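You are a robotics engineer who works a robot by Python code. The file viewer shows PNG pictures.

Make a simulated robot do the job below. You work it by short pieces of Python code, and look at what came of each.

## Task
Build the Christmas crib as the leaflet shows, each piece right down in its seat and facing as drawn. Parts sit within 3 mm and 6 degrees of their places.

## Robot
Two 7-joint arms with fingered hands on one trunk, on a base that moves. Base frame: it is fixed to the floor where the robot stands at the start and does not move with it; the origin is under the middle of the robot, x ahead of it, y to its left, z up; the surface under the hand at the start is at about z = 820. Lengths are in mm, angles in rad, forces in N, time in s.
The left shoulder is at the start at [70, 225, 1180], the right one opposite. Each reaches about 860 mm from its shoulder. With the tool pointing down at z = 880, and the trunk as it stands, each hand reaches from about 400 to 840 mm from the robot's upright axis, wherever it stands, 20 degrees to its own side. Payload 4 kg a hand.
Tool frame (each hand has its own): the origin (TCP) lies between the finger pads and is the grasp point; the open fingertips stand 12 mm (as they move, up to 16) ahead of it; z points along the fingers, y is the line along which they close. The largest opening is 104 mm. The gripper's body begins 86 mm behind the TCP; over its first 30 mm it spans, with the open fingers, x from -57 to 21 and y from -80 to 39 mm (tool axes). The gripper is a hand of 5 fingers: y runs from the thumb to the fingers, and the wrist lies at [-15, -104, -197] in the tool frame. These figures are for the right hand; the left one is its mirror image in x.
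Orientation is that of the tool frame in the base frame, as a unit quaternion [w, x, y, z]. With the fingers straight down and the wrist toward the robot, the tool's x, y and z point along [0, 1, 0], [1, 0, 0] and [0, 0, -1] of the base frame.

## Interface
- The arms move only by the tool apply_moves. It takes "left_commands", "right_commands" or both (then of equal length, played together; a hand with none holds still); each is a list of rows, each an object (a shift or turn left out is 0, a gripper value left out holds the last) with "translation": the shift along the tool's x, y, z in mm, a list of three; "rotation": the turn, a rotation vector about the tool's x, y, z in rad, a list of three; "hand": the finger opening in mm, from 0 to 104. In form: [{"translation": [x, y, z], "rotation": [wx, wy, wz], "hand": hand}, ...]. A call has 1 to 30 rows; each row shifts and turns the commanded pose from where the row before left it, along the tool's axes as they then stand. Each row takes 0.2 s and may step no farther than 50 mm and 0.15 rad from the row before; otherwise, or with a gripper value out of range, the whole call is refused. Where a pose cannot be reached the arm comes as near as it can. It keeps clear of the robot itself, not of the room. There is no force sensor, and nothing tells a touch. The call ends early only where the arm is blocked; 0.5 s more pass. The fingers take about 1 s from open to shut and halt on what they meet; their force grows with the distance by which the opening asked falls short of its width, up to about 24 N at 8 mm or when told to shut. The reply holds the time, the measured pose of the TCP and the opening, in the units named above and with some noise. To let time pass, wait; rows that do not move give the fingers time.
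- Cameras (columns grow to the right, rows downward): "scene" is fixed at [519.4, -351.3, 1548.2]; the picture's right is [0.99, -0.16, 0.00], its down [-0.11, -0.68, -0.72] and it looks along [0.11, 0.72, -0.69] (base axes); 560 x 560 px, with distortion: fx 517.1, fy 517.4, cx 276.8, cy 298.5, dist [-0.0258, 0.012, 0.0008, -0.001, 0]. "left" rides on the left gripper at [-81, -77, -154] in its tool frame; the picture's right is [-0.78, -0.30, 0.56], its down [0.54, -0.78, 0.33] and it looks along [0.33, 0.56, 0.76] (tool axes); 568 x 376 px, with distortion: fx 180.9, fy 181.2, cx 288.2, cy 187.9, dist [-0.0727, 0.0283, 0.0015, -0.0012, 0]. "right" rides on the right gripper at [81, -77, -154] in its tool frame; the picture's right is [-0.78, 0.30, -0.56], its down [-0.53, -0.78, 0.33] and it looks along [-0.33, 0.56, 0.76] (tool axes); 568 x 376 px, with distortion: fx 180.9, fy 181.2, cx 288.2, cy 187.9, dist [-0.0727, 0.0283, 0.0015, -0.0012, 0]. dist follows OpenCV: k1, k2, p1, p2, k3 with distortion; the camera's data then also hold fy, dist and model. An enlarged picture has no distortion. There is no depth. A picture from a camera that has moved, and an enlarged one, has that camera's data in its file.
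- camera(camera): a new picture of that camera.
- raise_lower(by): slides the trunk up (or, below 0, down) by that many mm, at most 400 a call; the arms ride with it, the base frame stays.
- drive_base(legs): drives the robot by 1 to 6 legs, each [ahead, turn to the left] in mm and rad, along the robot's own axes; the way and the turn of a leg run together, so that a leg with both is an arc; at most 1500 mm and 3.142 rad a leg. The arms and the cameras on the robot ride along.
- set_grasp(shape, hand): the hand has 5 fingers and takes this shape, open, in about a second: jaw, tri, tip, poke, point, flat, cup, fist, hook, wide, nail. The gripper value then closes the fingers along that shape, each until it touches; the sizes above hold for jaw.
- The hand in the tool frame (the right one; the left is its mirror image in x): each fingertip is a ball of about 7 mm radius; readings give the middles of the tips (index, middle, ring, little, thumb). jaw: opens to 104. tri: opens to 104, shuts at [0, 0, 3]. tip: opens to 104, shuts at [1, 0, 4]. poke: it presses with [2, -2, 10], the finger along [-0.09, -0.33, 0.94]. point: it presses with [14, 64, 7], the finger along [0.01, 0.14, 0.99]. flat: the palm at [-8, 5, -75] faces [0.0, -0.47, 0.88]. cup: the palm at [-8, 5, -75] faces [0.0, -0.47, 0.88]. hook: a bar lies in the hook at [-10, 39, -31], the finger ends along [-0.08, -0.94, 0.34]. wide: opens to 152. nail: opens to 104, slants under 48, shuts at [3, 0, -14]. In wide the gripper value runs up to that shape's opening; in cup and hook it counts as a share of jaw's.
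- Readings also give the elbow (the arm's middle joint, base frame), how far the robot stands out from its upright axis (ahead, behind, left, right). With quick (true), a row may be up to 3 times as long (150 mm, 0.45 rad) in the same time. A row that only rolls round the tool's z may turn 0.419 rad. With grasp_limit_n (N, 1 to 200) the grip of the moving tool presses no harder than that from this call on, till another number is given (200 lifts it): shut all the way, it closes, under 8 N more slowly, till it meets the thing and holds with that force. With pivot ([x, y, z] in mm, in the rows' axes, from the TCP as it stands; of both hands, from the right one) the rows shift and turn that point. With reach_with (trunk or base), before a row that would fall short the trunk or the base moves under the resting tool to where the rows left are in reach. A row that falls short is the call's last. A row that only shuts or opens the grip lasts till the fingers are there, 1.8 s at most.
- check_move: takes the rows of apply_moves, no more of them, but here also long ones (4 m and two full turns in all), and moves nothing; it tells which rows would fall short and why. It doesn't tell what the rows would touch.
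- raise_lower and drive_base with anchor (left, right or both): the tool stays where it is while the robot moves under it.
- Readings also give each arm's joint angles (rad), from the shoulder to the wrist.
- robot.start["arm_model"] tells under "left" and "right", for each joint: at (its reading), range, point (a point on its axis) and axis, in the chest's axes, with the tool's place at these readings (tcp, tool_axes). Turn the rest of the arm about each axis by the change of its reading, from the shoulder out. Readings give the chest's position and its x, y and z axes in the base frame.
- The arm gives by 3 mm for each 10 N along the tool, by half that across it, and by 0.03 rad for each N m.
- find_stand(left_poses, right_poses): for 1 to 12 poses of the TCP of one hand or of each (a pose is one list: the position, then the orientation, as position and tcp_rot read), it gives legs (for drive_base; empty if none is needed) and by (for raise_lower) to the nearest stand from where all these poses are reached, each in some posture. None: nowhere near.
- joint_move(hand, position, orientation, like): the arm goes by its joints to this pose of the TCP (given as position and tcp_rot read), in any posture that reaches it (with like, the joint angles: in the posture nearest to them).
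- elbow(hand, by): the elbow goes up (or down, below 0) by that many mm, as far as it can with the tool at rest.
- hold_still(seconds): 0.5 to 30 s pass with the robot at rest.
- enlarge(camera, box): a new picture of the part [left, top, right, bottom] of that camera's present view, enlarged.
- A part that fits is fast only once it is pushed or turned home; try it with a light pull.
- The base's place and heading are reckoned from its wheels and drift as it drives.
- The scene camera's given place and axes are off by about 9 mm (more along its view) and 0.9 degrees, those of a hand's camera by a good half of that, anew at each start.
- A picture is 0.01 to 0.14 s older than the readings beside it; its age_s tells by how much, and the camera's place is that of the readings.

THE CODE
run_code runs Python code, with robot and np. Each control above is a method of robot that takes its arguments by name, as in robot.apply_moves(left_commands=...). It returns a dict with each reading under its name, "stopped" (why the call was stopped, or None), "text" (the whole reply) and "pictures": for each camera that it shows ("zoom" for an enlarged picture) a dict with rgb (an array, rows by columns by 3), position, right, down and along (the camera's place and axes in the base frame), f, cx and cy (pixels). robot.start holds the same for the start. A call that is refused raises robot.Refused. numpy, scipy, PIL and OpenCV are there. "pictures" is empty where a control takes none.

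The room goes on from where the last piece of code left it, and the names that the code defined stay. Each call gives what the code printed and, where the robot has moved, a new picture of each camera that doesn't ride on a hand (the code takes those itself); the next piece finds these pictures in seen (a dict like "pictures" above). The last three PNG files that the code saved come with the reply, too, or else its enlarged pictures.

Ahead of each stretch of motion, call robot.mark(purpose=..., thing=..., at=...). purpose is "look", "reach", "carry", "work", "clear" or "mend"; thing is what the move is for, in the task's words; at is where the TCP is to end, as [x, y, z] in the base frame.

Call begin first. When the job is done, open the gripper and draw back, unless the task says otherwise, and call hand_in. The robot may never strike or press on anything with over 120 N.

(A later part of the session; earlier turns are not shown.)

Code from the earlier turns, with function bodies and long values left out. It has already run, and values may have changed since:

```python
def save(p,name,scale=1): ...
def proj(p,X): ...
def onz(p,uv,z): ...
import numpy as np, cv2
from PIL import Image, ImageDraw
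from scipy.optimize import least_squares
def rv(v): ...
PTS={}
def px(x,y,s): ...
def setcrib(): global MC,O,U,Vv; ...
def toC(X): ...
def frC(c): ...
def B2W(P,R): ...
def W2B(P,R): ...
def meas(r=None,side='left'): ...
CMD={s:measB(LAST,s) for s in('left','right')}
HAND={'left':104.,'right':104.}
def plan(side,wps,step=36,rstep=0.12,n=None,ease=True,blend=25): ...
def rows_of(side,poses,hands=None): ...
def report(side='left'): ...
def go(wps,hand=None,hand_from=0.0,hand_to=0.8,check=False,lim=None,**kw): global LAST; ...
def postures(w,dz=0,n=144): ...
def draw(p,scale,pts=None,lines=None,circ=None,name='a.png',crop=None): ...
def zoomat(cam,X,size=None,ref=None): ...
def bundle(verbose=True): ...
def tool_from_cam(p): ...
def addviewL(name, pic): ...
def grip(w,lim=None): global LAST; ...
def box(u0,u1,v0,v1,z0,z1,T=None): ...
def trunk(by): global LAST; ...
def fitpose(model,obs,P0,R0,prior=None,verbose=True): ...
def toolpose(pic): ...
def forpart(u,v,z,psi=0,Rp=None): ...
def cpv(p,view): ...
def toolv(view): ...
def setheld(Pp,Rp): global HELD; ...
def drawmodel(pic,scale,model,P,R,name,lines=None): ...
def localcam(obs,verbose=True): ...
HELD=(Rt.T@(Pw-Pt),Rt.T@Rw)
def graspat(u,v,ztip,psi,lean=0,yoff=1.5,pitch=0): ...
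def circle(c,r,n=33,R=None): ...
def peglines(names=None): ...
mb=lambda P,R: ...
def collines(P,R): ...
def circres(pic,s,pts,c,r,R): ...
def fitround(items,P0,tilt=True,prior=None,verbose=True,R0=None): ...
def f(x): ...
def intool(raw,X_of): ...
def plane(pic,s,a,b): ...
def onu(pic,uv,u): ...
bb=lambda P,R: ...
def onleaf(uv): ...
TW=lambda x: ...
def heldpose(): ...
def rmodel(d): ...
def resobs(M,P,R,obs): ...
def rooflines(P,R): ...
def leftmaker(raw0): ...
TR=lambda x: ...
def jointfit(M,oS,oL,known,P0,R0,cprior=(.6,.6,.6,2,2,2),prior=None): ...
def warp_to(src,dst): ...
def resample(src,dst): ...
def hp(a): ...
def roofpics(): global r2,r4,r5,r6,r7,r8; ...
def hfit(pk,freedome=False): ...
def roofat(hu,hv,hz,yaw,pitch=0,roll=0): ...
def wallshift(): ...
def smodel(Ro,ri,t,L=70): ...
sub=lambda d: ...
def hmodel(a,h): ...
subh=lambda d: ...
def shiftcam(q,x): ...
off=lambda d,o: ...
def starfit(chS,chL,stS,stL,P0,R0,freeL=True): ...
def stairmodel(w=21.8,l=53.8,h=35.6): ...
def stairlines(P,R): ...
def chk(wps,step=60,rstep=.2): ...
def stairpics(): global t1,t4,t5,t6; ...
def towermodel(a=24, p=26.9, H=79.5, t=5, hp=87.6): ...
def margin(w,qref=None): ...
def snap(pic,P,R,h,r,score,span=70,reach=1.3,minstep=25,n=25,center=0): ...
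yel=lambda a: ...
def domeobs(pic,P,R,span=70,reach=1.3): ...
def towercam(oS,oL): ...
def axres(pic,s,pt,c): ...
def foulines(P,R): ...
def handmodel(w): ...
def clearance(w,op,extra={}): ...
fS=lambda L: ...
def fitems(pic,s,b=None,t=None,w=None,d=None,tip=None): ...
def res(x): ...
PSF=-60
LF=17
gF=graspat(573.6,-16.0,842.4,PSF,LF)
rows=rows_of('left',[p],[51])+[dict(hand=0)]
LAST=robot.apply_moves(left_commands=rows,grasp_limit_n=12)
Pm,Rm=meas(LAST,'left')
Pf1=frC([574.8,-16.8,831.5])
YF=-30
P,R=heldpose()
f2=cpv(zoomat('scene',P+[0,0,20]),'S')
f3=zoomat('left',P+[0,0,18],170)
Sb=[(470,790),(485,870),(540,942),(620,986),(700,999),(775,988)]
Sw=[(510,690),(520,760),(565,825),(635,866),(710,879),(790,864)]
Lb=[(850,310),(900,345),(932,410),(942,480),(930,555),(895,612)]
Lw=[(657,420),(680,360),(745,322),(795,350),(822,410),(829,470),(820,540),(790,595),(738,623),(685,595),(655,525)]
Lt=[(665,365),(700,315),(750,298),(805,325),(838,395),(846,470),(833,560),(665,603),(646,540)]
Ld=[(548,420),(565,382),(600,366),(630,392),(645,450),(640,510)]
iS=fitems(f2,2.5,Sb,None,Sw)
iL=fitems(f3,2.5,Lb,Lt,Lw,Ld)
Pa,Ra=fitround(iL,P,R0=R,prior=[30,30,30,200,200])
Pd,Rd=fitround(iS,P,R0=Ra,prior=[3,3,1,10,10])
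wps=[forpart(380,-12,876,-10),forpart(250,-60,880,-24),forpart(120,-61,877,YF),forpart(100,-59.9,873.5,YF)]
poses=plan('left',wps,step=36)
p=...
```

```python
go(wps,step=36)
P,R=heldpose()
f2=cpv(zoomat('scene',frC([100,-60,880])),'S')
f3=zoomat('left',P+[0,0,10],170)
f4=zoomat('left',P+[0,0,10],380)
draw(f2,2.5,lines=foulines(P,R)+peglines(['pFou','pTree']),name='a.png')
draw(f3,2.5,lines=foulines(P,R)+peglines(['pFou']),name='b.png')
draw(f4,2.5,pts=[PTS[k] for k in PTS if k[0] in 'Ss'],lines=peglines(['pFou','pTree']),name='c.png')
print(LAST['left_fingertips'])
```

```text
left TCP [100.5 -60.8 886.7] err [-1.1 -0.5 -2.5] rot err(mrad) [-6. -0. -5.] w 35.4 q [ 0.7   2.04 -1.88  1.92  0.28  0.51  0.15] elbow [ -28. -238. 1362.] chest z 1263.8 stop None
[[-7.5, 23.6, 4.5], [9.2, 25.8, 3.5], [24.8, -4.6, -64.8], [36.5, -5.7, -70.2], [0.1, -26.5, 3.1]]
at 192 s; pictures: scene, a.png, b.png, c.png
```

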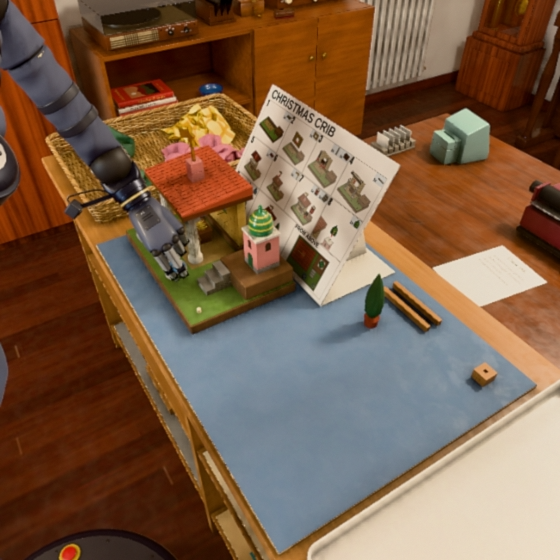

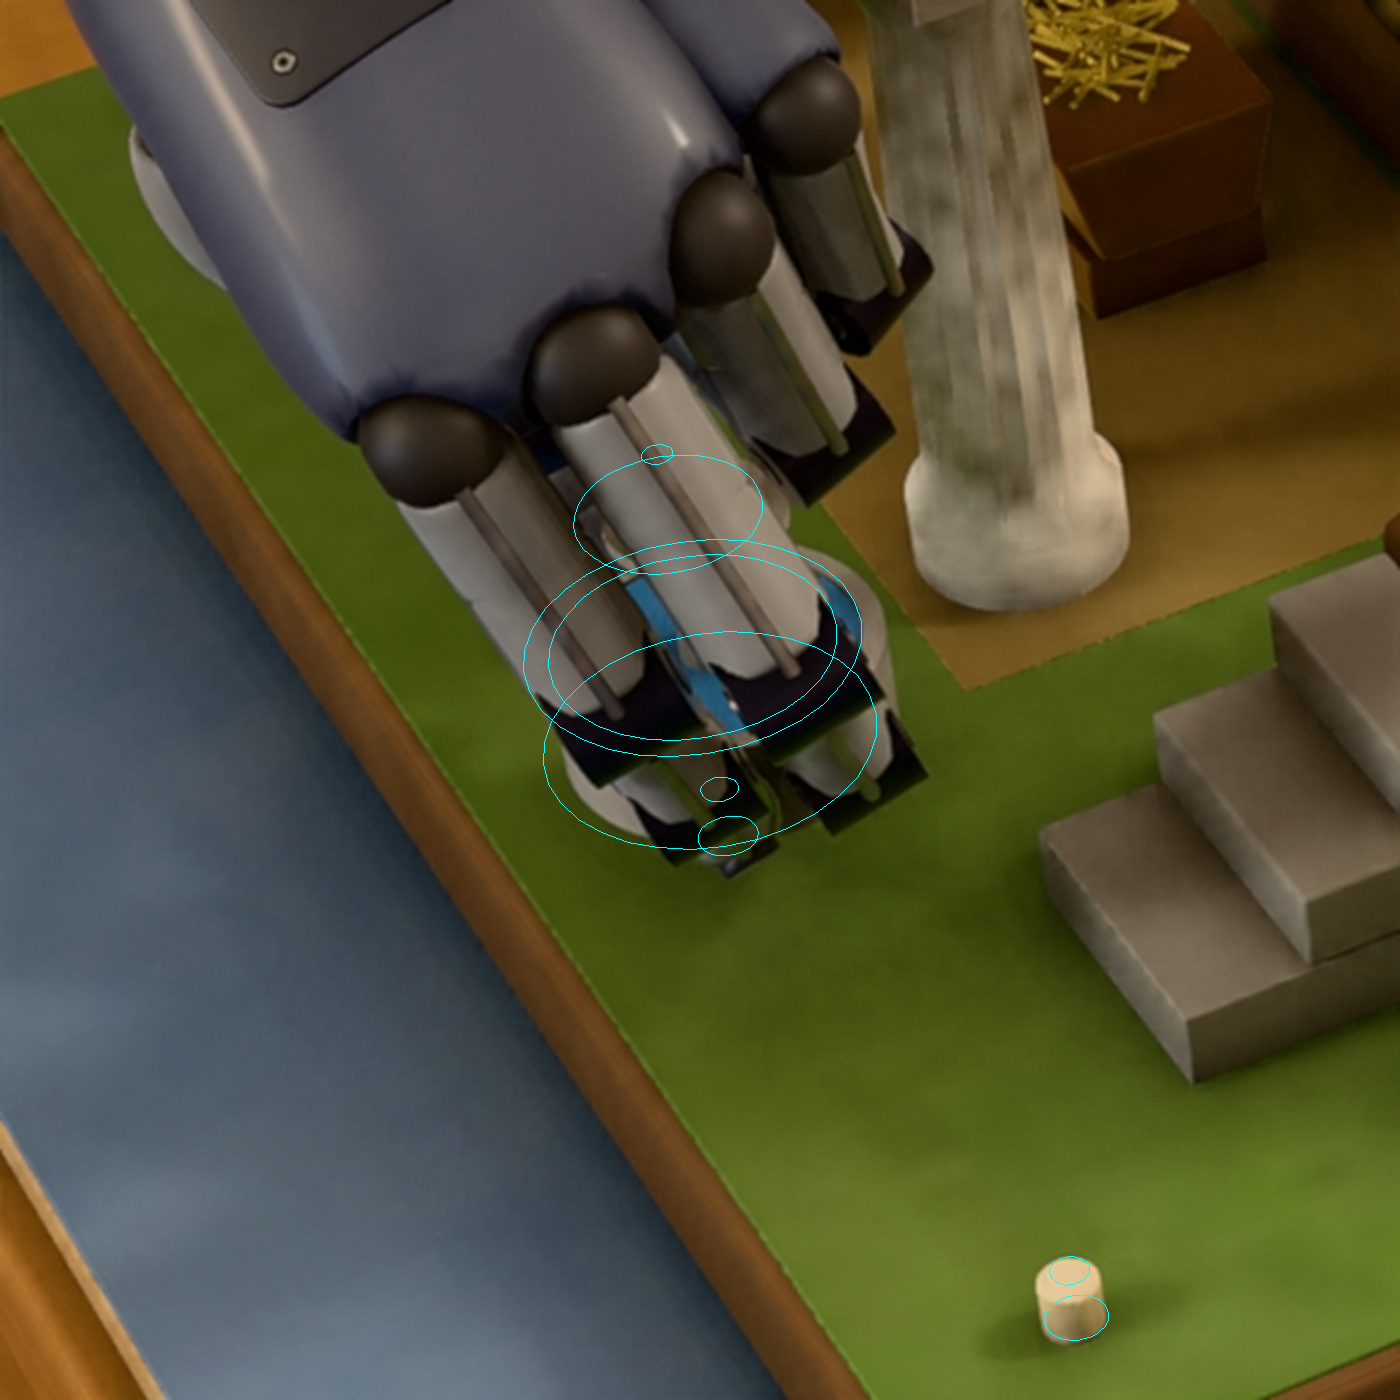

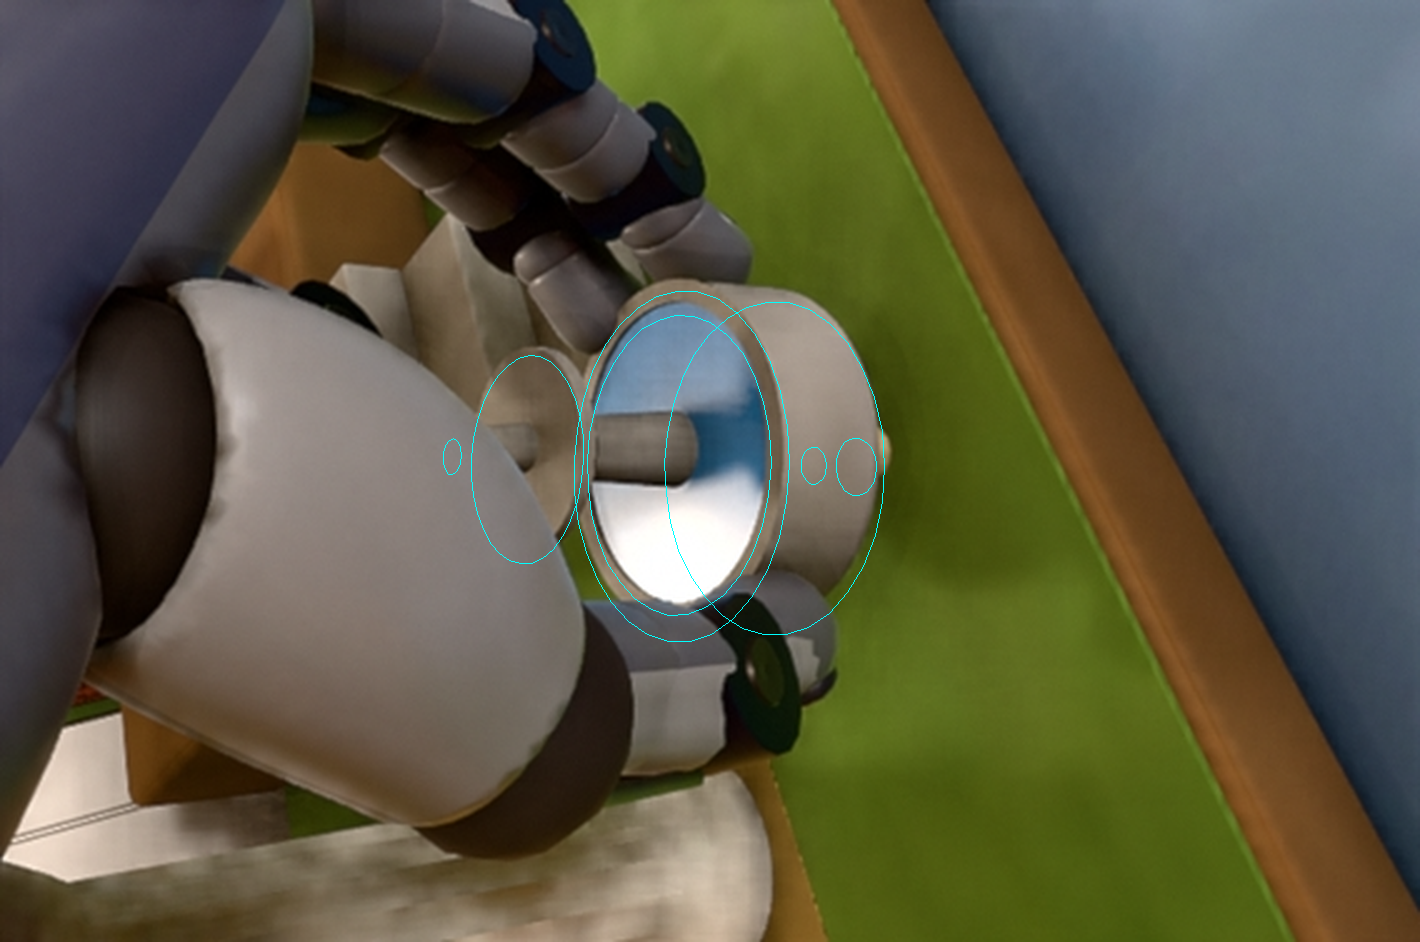

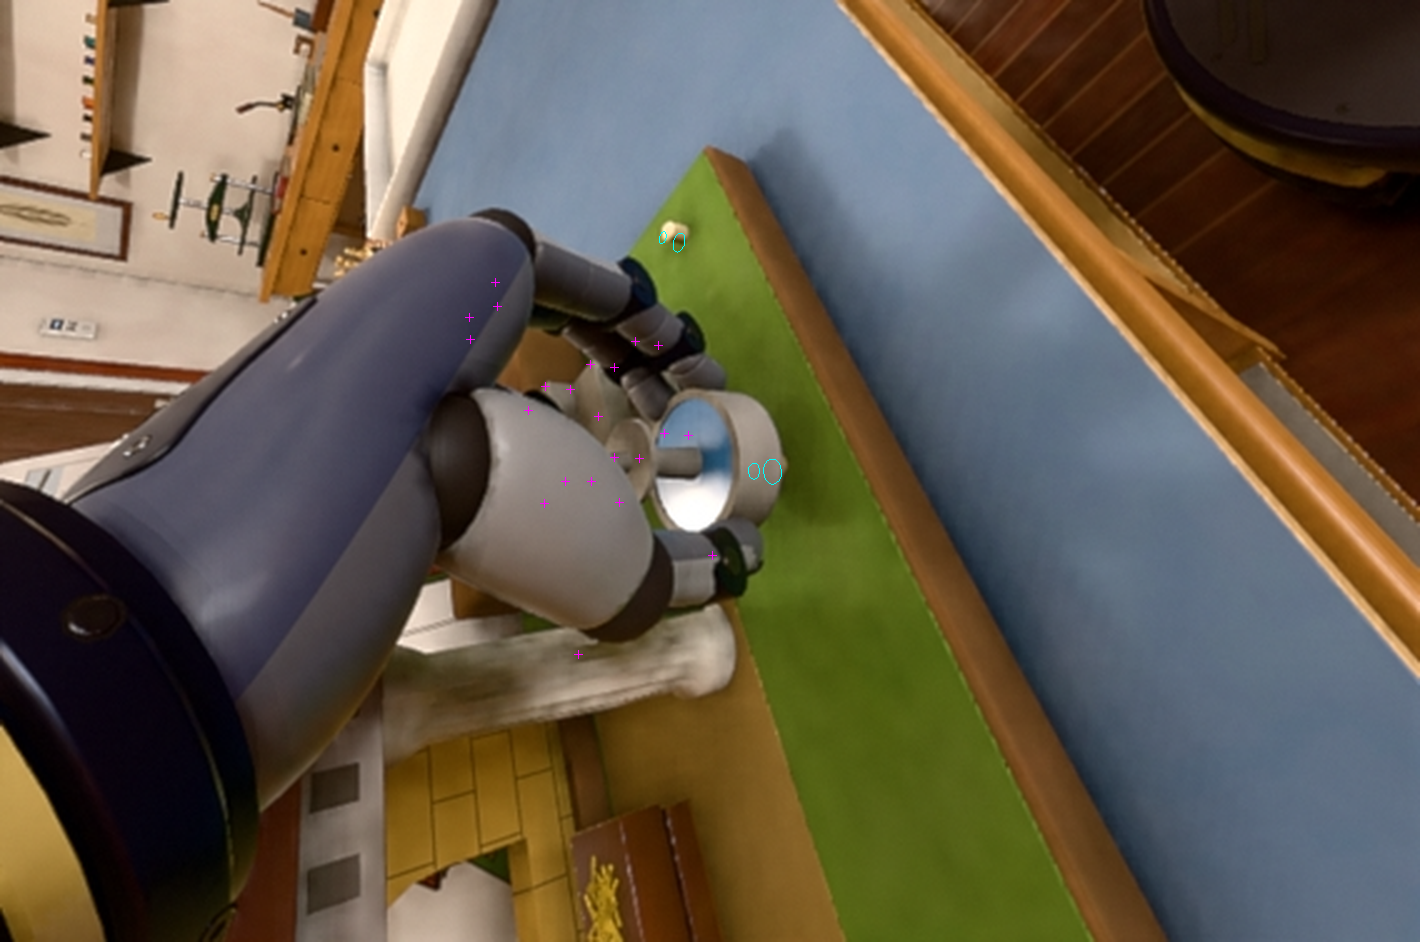

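```python
draw(f2,5,name='a.png',crop=(1000,850,2000,1850))
f5=zoomat('left',PTS['pTree'],110)
draw(f5,2.5,lines=peglines(['pTree']),name='b.png')
f6=zoomat('left',frC([30,0,860]),190)
draw(f6,2.5,pts=[PTS[k] for k in ('sandFR','sandFL')],lines=peglines(['pColR','pColL']),name='c.png')
for k in PTS: print(k,np.round(toC(PTS[k]),1),end='; ')
rp=robot.camera(camera='right')['pictures']['right']; print(toC(rp['position']),np.array(rp['along'])@MC)
```

```text
b1 [ 439.7 -110.6  849.1]; b2 [ 441.5 -136.7  849.1]; b3 [ 617.2 -124.1  849.1]; b4 [615.1 -98.4 849.1]; bhL [ 463.5 -122.   849.1]; bhR [ 593.3 -112.8  849.1]; ch1 [510.6 155.2 891.6]; ch2 [510.7 129.3 891.5]; ch3 [536.2 129.3 891.5]; ch4 [536.2 155.6 891.6]; chH [523.5 142.4 891.6]; colA [358.  121.9 949.4]; colB [328.2 191.5 949.4]; cyp [384.8 210.6 955.8]; dome [388.4 -87.1 887.3]; fou [598.1 -17.4 879.9]; m1 [455.6  31.7 860.7]; m2 [468.8 -19.9 860.7]; m3 [500.8 -11.7 860.7]; m4 [487.8  39.6 860.8]; pColL [-64.9  -0.  864.6]; pColR [ 64.9  -0.  864.6]; pFou [100.  -59.9 864.6]; pManL [-14.9  44.6 864.6]; pManR [ 15.   44.7 864.6]; pStL [144.9   7.3 864.6]; pStR [164.8   7.4 864.6]; pToL [171.4  91.  899.9]; pToR [197.1  91.  899.8]; sandFR [ 89.4 -20.1 856.1]; st1 [292.4  83.4 867. ]; st2 [300.5 126.4 867.1]; st3 [317.3 123.1 867.1]; st4 [309.7  80.8 867.1]; tow1 [301.9  44.2 911. ]; tow2 [301.9  -9.4 911. ]; tow3 [355.4  -9.  911. ]; tow4 [355.3  44.1 911. ]; towP [328.4  17.6 919.1]; wBR [493.2 311.3 956.1]; wFR [493.4 293.7 956.1]; wFRb [492.8 293.2 831.9]; wpL [358.1 302.  964.2]; wpR [458.2 302.4 964.2]; pTree [207.3 -59.6 864.6]; wBL [323.3 311.5 956.1]; wFL [322.8 294.1 956.1]; matBR [647.3 361.  831.9]; i2 [ 419.4  333.8 1055.2]; m2t [ 402.6  333.6 1054.8]; sandFL [-90.  -20.1 856.1]; rlFLi [-85.5  92.2 867.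 ]; rlFRi [ 84.   93.3 867. ]; rlFRo [ 83.9  86.4 867. ]; sandBL [-89.9  81.4 856.1]; sandBR [ 89.8  81.5 856.8]; wallL [-50.4 104.2 989. ]; wallR [ 49.6 103.4 989.3]; Sf1L [133.1 -28.5 868.1]; Sb1L [133.1 -10.6 868.1]; Sf1R [176.7 -28.5 868.1]; Sb1R [176.7 -10.6 868.1]; Sf2L [133.1 -10.6 879.6]; Sb2L [133.1   7.2 879.6]; Sf2R [176.7 -10.6 879.6]; Sb2R [176.7   7.2 879.6]; Sf3L [133.1   7.2 891.1]; Sb3L [133.1  25.1 891.1]; Sf3R [176.7   7.2 891.1]; Sb3R [176.7  25.1 891.1]; Sf0L [133.1 -28.5 856.6]; Sb0L [133.1  25.1 856.6]; Sf0R [176.7 -28.5 856.6]; Sb0R [176.7  25.1 856.6]; lfBL [162.6 194.1 905.9]; lfFou [226.2 164.9 854. ]; [ 833.55511868 -371.91612211 1244.9       ] [ 0.54191303  0.35802043 -0.7604    ]
at 192 s; pictures: a.png, b.png, c.png
```

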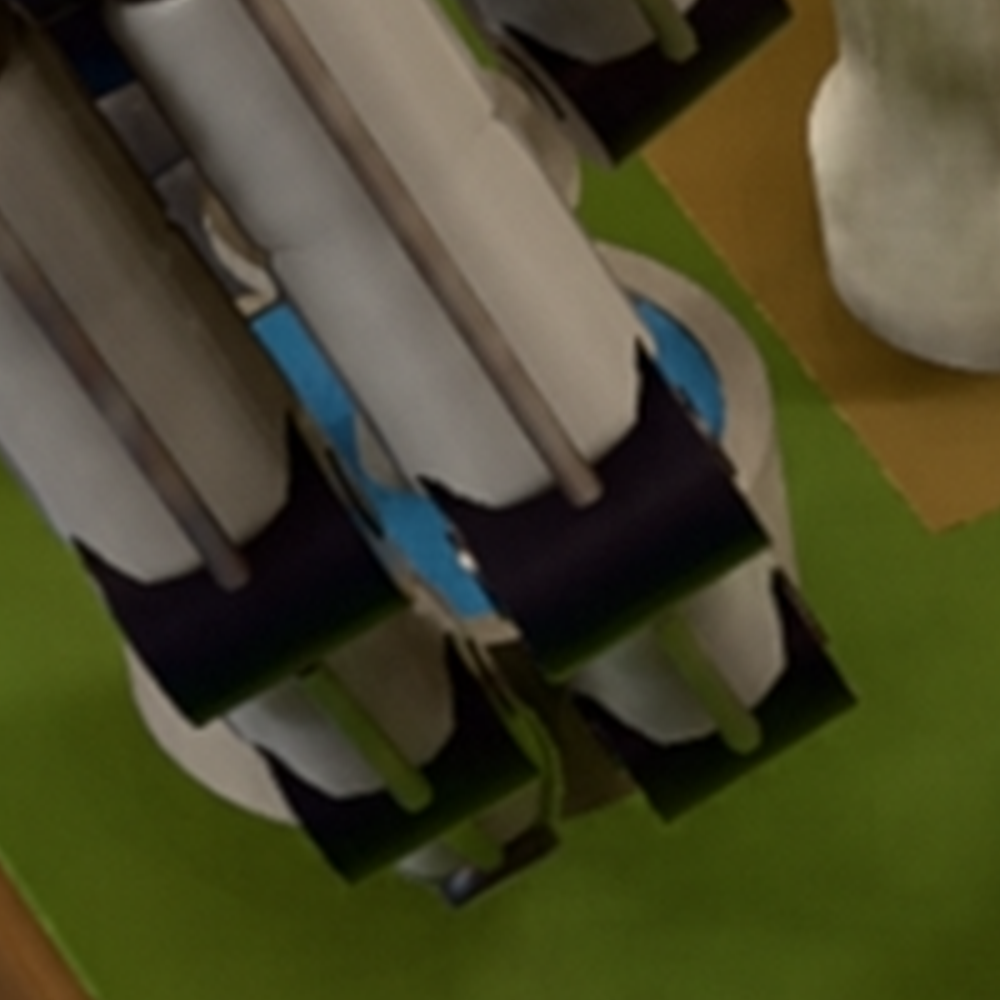

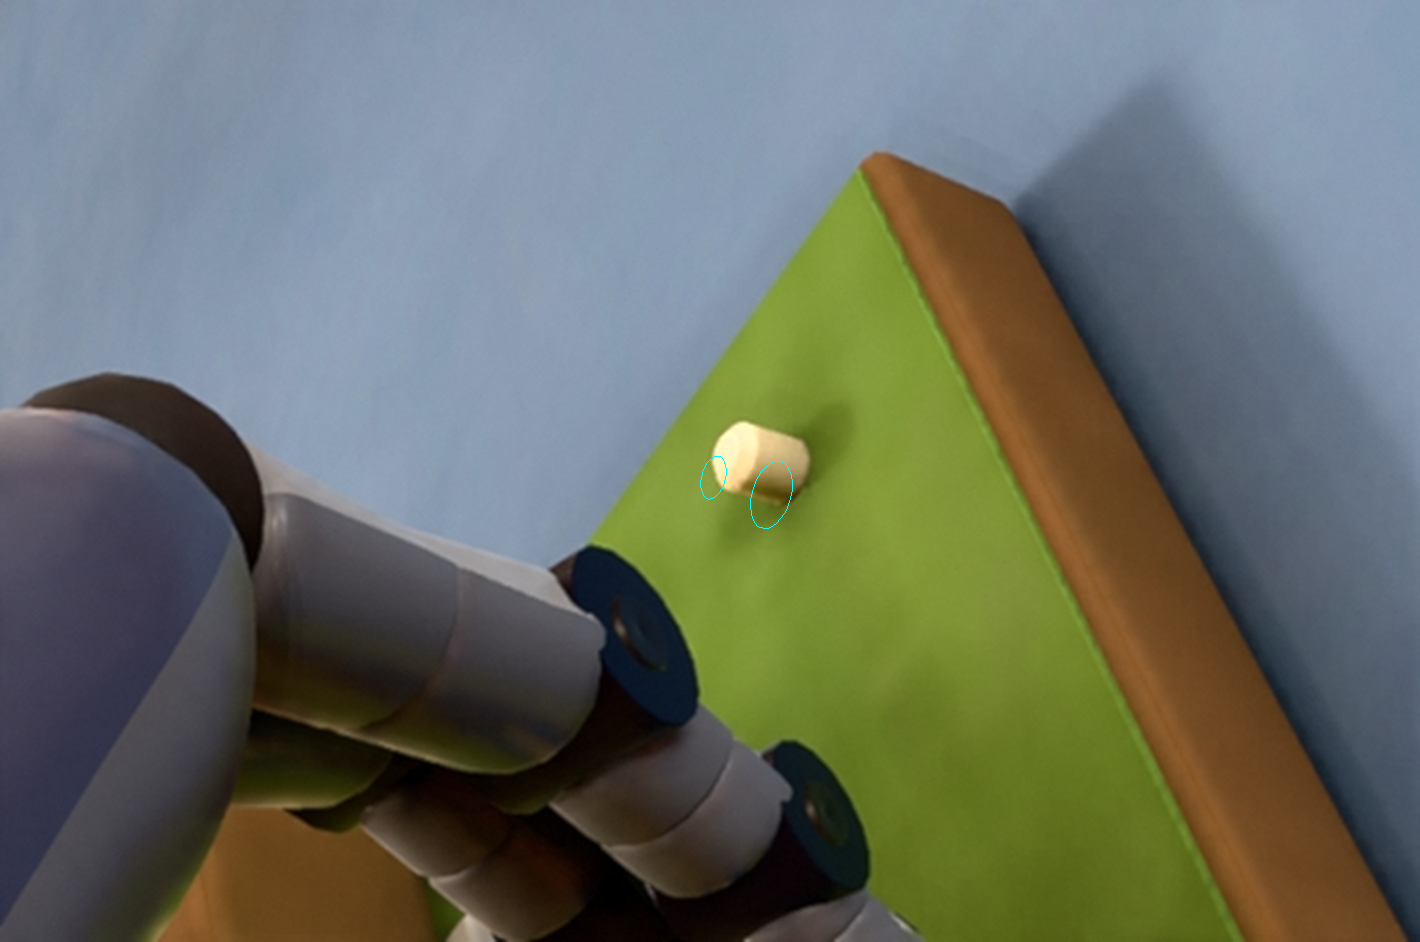

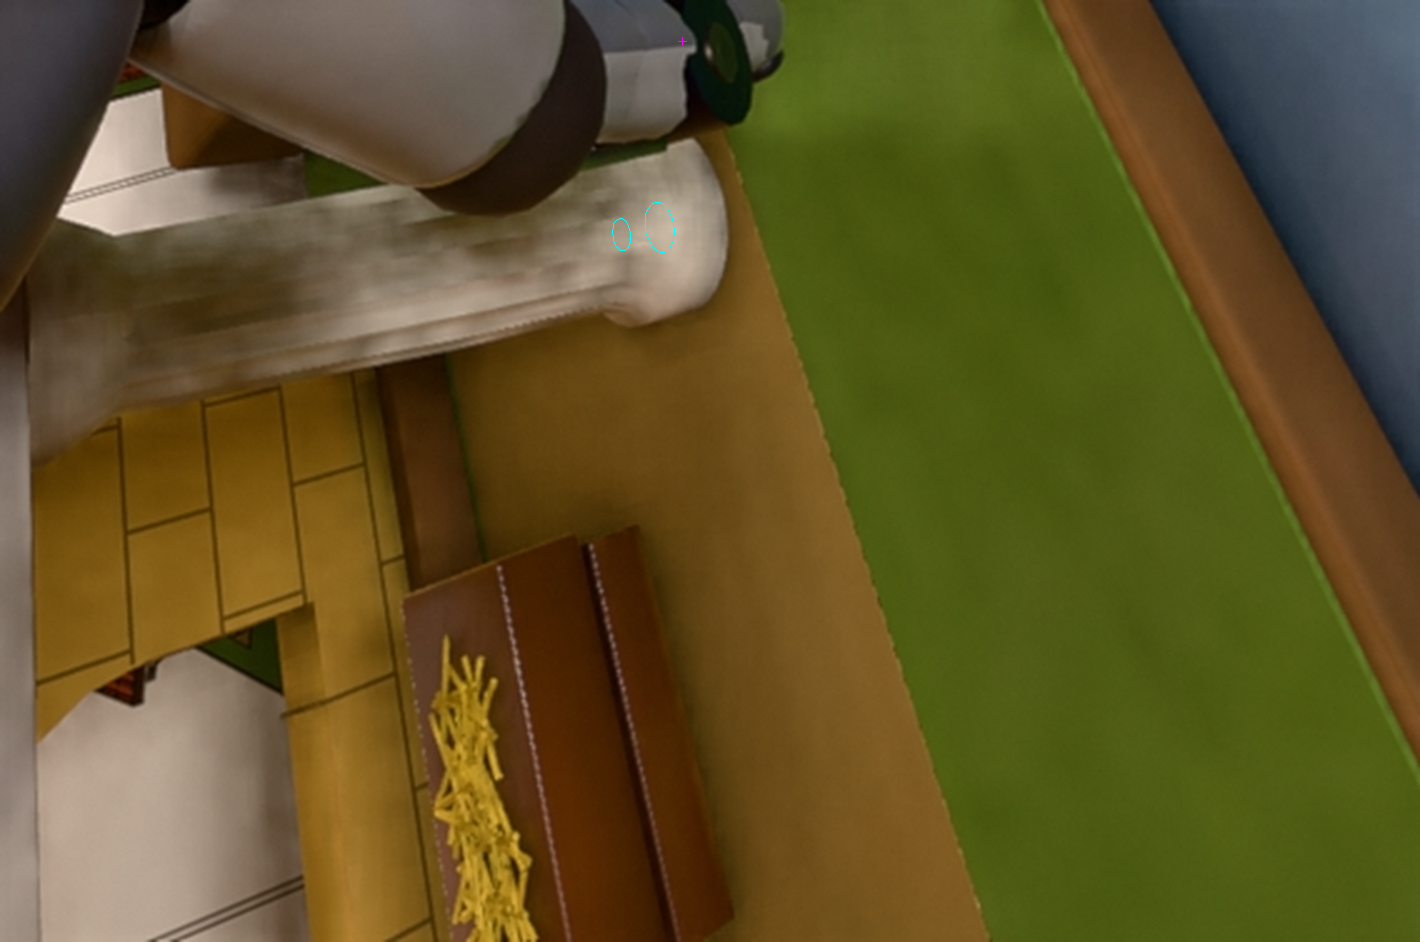

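```python
g1=cpv(zoomat('scene',frC([190,-50,860])),'S')
draw(g1,2.5,pts=[PTS[k] for k in PTS if k[0]=='S' ],lines=peglines(['pTree']),name='a.png')
im=draw(f3,5,name='b.png',crop=(500,300,1500,900))
d=ImageDraw.Draw(im)
for k in PTS:
    if k[0]=='S':
        x,y=(proj(f3,PTS[k])[0]+.5)*5-[500,300]; d.line([x-5,y,x+5,y],fill=(255,0,255)); d.line([x,y-5,x,y+5],fill=(255,0,255)); d.text((x+6,y),k,fill=(255,0,255))
im.save('b.png')
f7=zoomat('left',frC([100,-60,862]),95)
save(f7,'c.png',2.5)
```

```text
at 192 s; pictures: a.png, b.png, c.png
```

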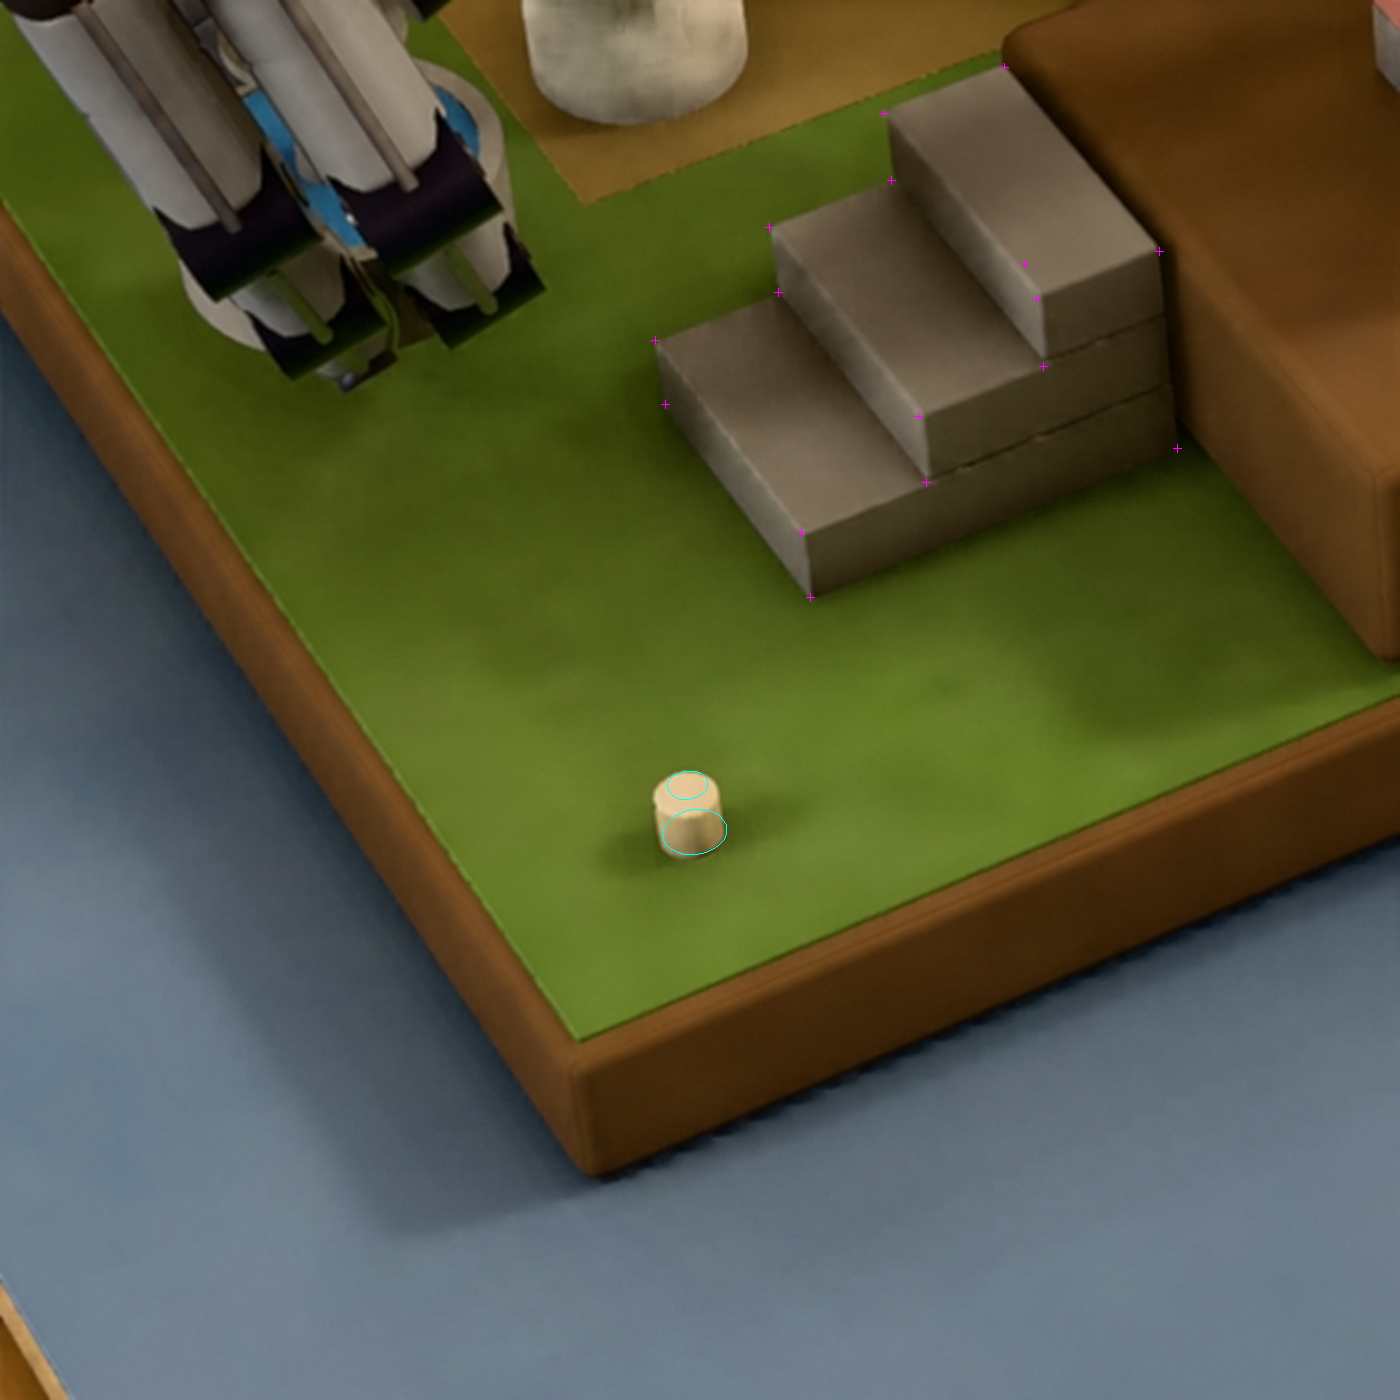

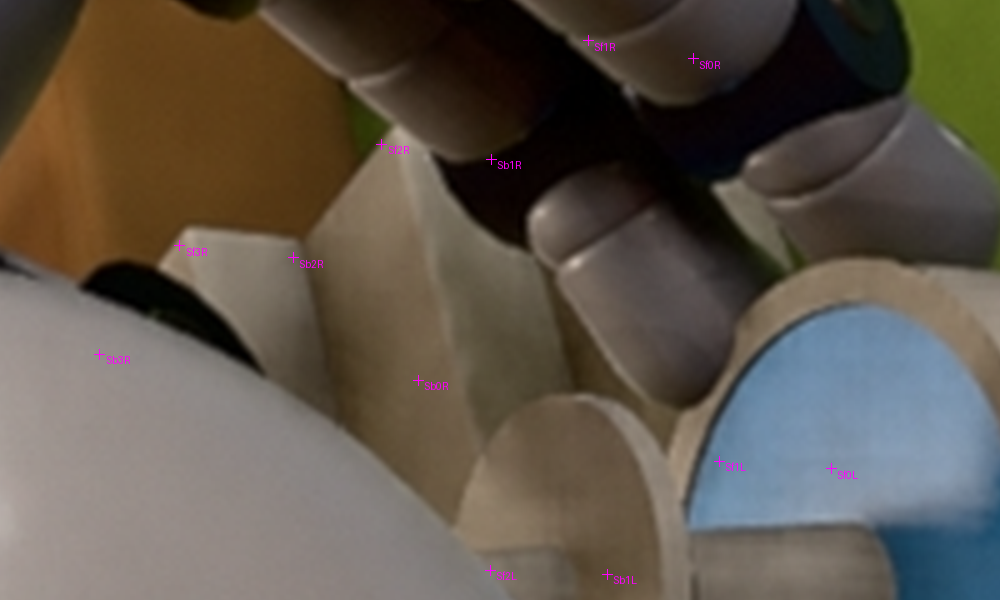

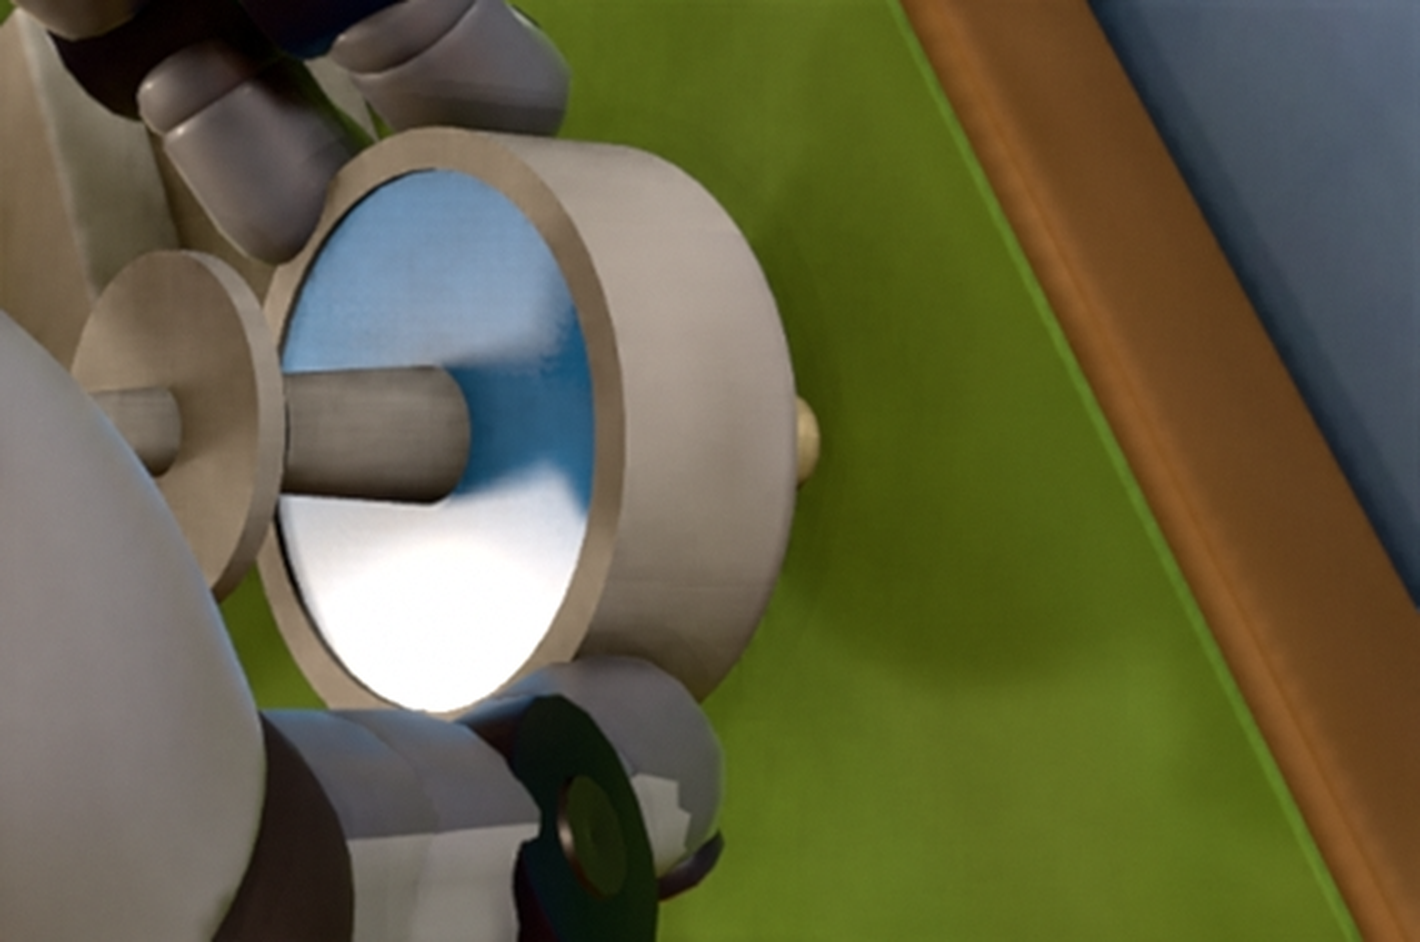

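```python
gc=onz(g1,px(581,1040,2.5),856.5); ge=[toC(onz(g1,px(x,y,2.5),856.5)) for x,y in ((3,200),(300,632),(581,1040),(1000,866),(1399,696))]
print(np.round(ge,2)); PTS['gFR']=gc
e2=[toC(onz(f2,px(x,y,2.5),856.5)) for x,y in ((3,128),(372,665),(873,1398))]; print(np.round(e2,2))
print(np.round([toC(onz(g1,px(x,y,2.5),856.5)) for x,y in ((585,204),(441,20),(1000,50))],2))
Pp,_=fitround([(g1,2.5,0,4,[(660,838),(672,854),(690,858),(712,849),(724,832)]),(g1,2.5,8.2,0,[(686,786)])],PTS['pTree']-[0,0,8.2],tilt=False,prior=[30,30,.05,.1,.1])
def lineres(pic,s,pts,A,B):
    a,b=(proj(pic,np.array([A,B]))+.5)*s; n=np.array([b[1]-a[1],a[0]-b[0]]); n/=np.linalg.norm(n); out=[]
    for q in pts:
        X=onz(pic,px(*q,s),A[2]); out.append((np.array(q)-a)@n/s*((X-pic['position'])@pic['along'])/pic['f'])
    return np.array(out)
def partres(items,P,R):
    out=[]
    for pic,s,h,r,pts in items:
        c=P+R@[0,0,h]; out.append(axres(pic,s,pts[0],c) if r==0 else circres(pic,s,pts,c,r,R))
    return np.concatenate(out)
def jointround(iS,iL,land,P0,R0,cprior=(1,1,1,4,4,4),prior=(30,30,30,200,200)):
    """land: function(lc)->residuals of landmarks"""
    mk=leftmaker(iL[0][0])
    def un(x): return P0+MC@x[:3], rv(MC@np.r_[x[3:5],0]/1000)@R0
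    def parts(x):
        P,R=un(x); lc=lambda raw:mk(raw,x[5:11])
        return [np.r_[x[:5]/np.array(prior),x[5:]/np.array(cprior)]*.25,partres(iS,P,R),partres([(lc(a[0]),)+a[1:] for a in iL],P,R),land(lc)]
    s=least_squares(lambda x:np.concatenate(parts(x)),np.zeros(11),x_scale=[1,1,1,10,10,1,1,1,3,3,3]); P,R=un(s.x)
    cov=np.linalg.inv(s.jac.T@s.jac)*.25**2
    print('pose',np.round(toC(P),2),'axis(deg)',np.round(np.degrees(MC.T@R[:,2])[:2],2),'sd',np.round(np.sqrt(np.diag(cov))[:5],2),'cam',np.round(s.x[5:],1))
    for r_ in parts(s.x)[1:]: print(np.round(r_,1))
    return P,R,(lambda raw:mk(raw,s.x[5:11]))
c5=lambda L:[(x+1000,y+850) for x,y in L]
iS=fitems(f2,5,c5([(130,690),(150,745),(200,785),(260,815),(295,824),(565,818),(625,797)]),c5([(600,240),(670,266),(730,315),(765,375)]),c5([(640,297),(690,330),(718,380),(724,425),(462,618),(495,614)]),c5([(490,68),(550,110),(578,170)]))
iL=fitems(f7,2.5,[(640,150),(700,186),(760,265),(790,360),(797,440),(786,550),(750,645),(705,697)],[(265,305),(345,170),(430,127),(500,141),(560,205),(605,305),(625,420),(612,545),(577,650),(259,560),(285,645),(325,702)],[(284,360),(320,245),(375,187),(432,169),(490,188),(545,250),(583,345),(594,440),(583,545),(545,640),(490,697),(435,712),(370,690),(315,620),(281,520)],[(73,368),(100,295),(135,260),(168,250),(215,280),(248,350),(259,440),(245,525),(215,585)])
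VE=np.mean([e[1] for e in ge[:3]])
def land(lc):
    a,b,c,d=lc(f7),lc(f5),lc(f6),lc(f3)
    E=(frC([0,VE,856.5]),frC([220,VE,856.5])); S_=(frC([-80,-20.1,856.5]),frC([89,-20.1,856.5]))
    return np.r_[circres(a,2.5,[(800,397),(813,412),(820,438),(814,468),(798,486)],frC([100,-59.9,856.5]),4,MC),
      axres(b,2.5,(729,457),Pp+[0,0,8.2]),axres(b,2.5,(859,171),PTS['gFR']),
      lineres(a,2.5,[(889,0),(1110,460),(1349,940)],*E),lineres(c,2.5,[(1039,0),(1417,768)],*E),lineres(c,2.5,[(735,160),(988,940)],*S_),
      .5*np.r_[axres(d,5,(687,528),PTS['Sf3R']),axres(d,5,(896,426),PTS['Sf2R']),axres(d,5,(800,541),PTS['Sb2R'])]]
Pq,Rq,lc=jointround(iS,iL,land,P,R)
draw(f2,2.5,lines=foulines(Pq,Rq)+peglines(['pFou']),name='a.png',crop=(400,350,1100,1000))
draw(lc(f7),2.5,lines=foulines(Pq,Rq)+peglines(['pFou']),name='b.png')
```

```text
[[ 47.03 -87.35 856.5 ]
 [147.68 -87.15 856.5 ]
 [232.53 -86.93 856.5 ]
 [233.03 -29.94 856.5 ]
 [232.84  27.13 856.5 ]]
[[-103.53  -87.54  856.5 ]
 [  41.66  -87.27  856.5 ]
 [ 206.82  -87.26  856.5 ]]
[[ 89.97 -20.17 856.5 ]
 [ 43.13 -20.52 856.5 ]
 [ 90.58  42.99 856.5 ]]
fit [207.5 -60.1 856.4] tilt deg [-0. -0.  0.] res [ 0.   0.1  0.2 -0.1 -0.  -0.1  0.2]
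pose [101.66 -57.51 873.84] axis(deg) [-0.56  1.13] sd [0.15 0.11 0.14 3.69 4.31] cam [ 1.2  0.9  0.9 -1.2  0.5 -1.2]
[ 0.2  0.6  0.2  0.1 -0.1 -0.2 -0.1  0.2  0.3  0.  -0.  -0.   0.3  0.1
  0.2  0.1  0.3 -0.3 -0.7  0.1]
[-0.  -0.1 -0.  -0.1 -0.2 -0.2 -0.  -0.3  0.1 -0.1  0.1  0.2 -0.2 -0.3
 -0.1 -0.3 -0.1  0.1  0.3  0.1 -0.4  0.2  0.2  0.2  0.  -0.2 -0.1 -0.
  0.1  0.3  0.4  0.2  0.  -0.3 -0.3 -0.3 -0.1 -0.1 -0.  -0.1  0.   0.2
  0.2  0.1]
[ 0.3  0.4  0.3  0.  -0.3  0.3  0.3 -0.9 -0.6 -0.   0.3  0.1 -0.4 -0.3
 -0.2  0.2  0.6  0.   0.3  0.   0.6  0. ]
at 192 s; pictures: a.png, b.png
```

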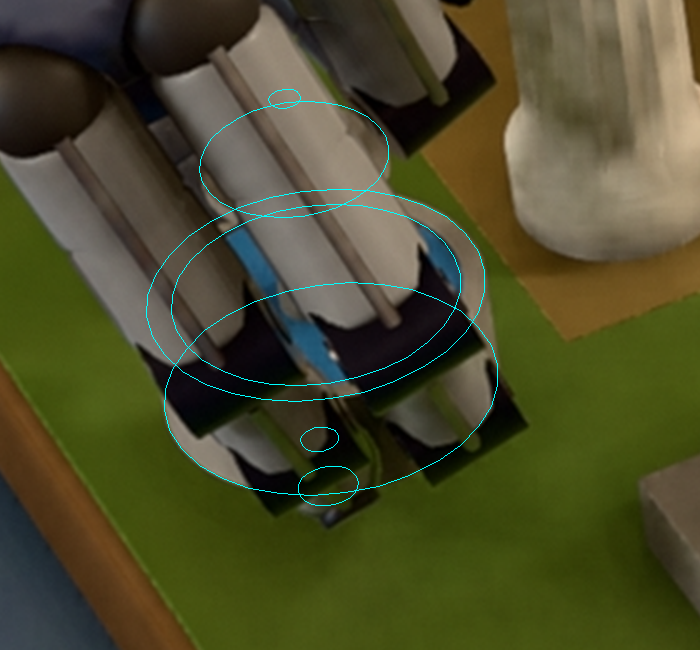

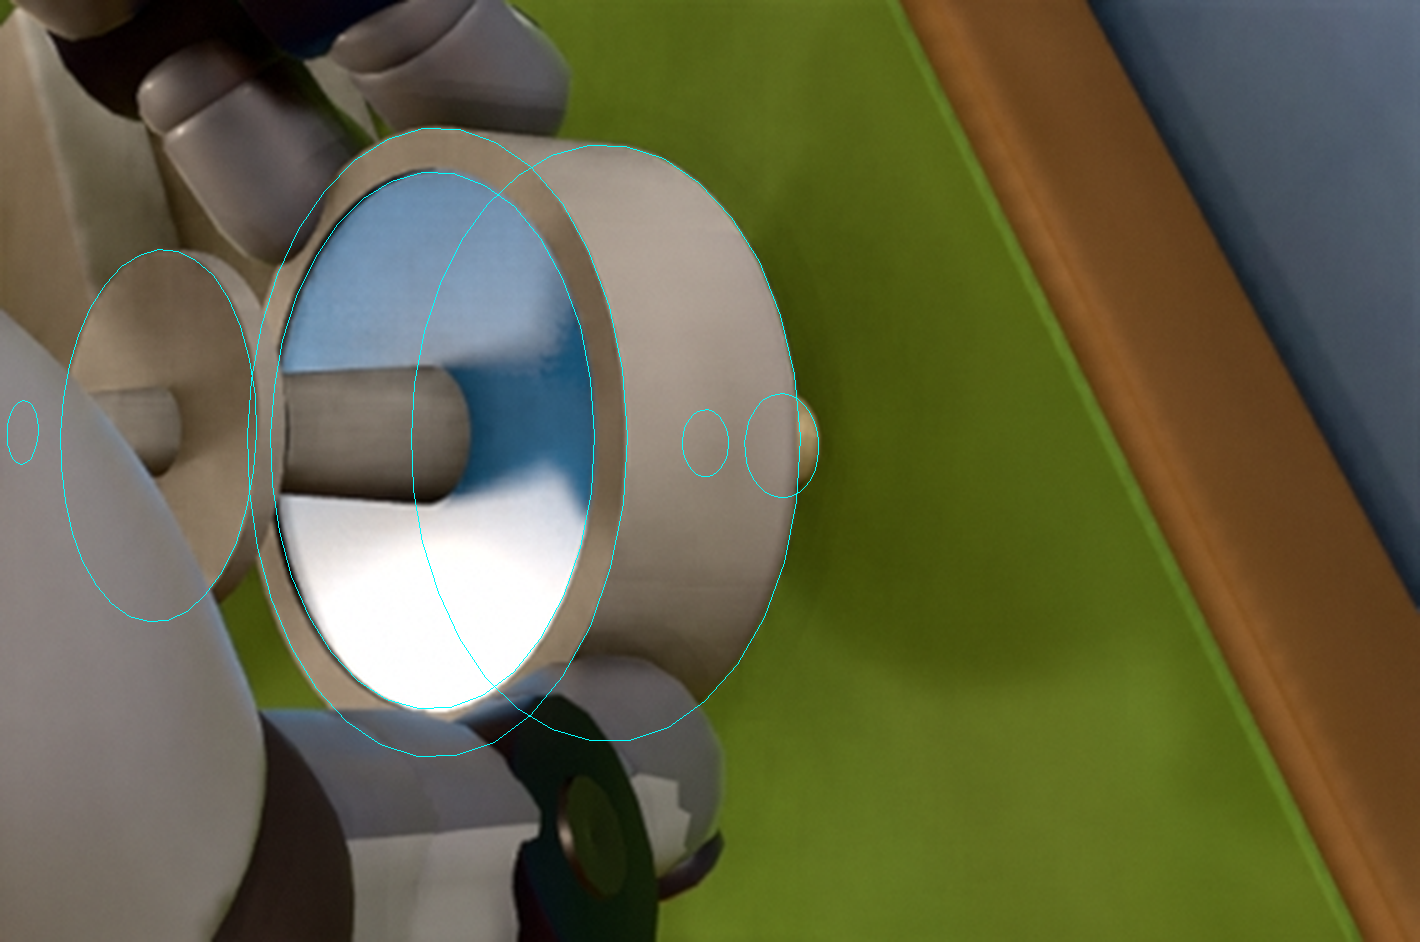

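```python
setheld(Pq,Rq)
go([forpart(100.2,-60.1,868.0,YF)],n=3,ease=False,blend=.5)
f7old=f7; iLold=iL
P,R=heldpose()
def shots():
    global f2,f3,f5,f6,f7
    f2=cpv(zoomat('scene',frC([100,-60,880])),'S')
    f3=zoomat('left',frC([100,-60,875]),170); f5=zoomat('left',PTS['pTree'],110); f6=zoomat('left',frC([30,0,860]),190); f7=zoomat('left',frC([100,-60,862]),95)
shots()
draw(f2,5,lines=foulines(P,R),name='a.png',crop=(1000,850,2000,1850))
draw(f5,2.5,name='b.png')
draw(f3,2.5,name='c.png')
```

```text
left TCP [101.7 -63.9 881.2] err [ 1.5 -0.7 -2.1] rot err(mrad) [ 1.  1. -4.] w 35.4 q [ 0.76  2.05 -1.94  1.93  0.3   0.48  0.09] elbow [ -32. -246. 1356.] chest z 1263.8 stop None
at 193 s; pictures: scene, a.png, b.png, c.png
```

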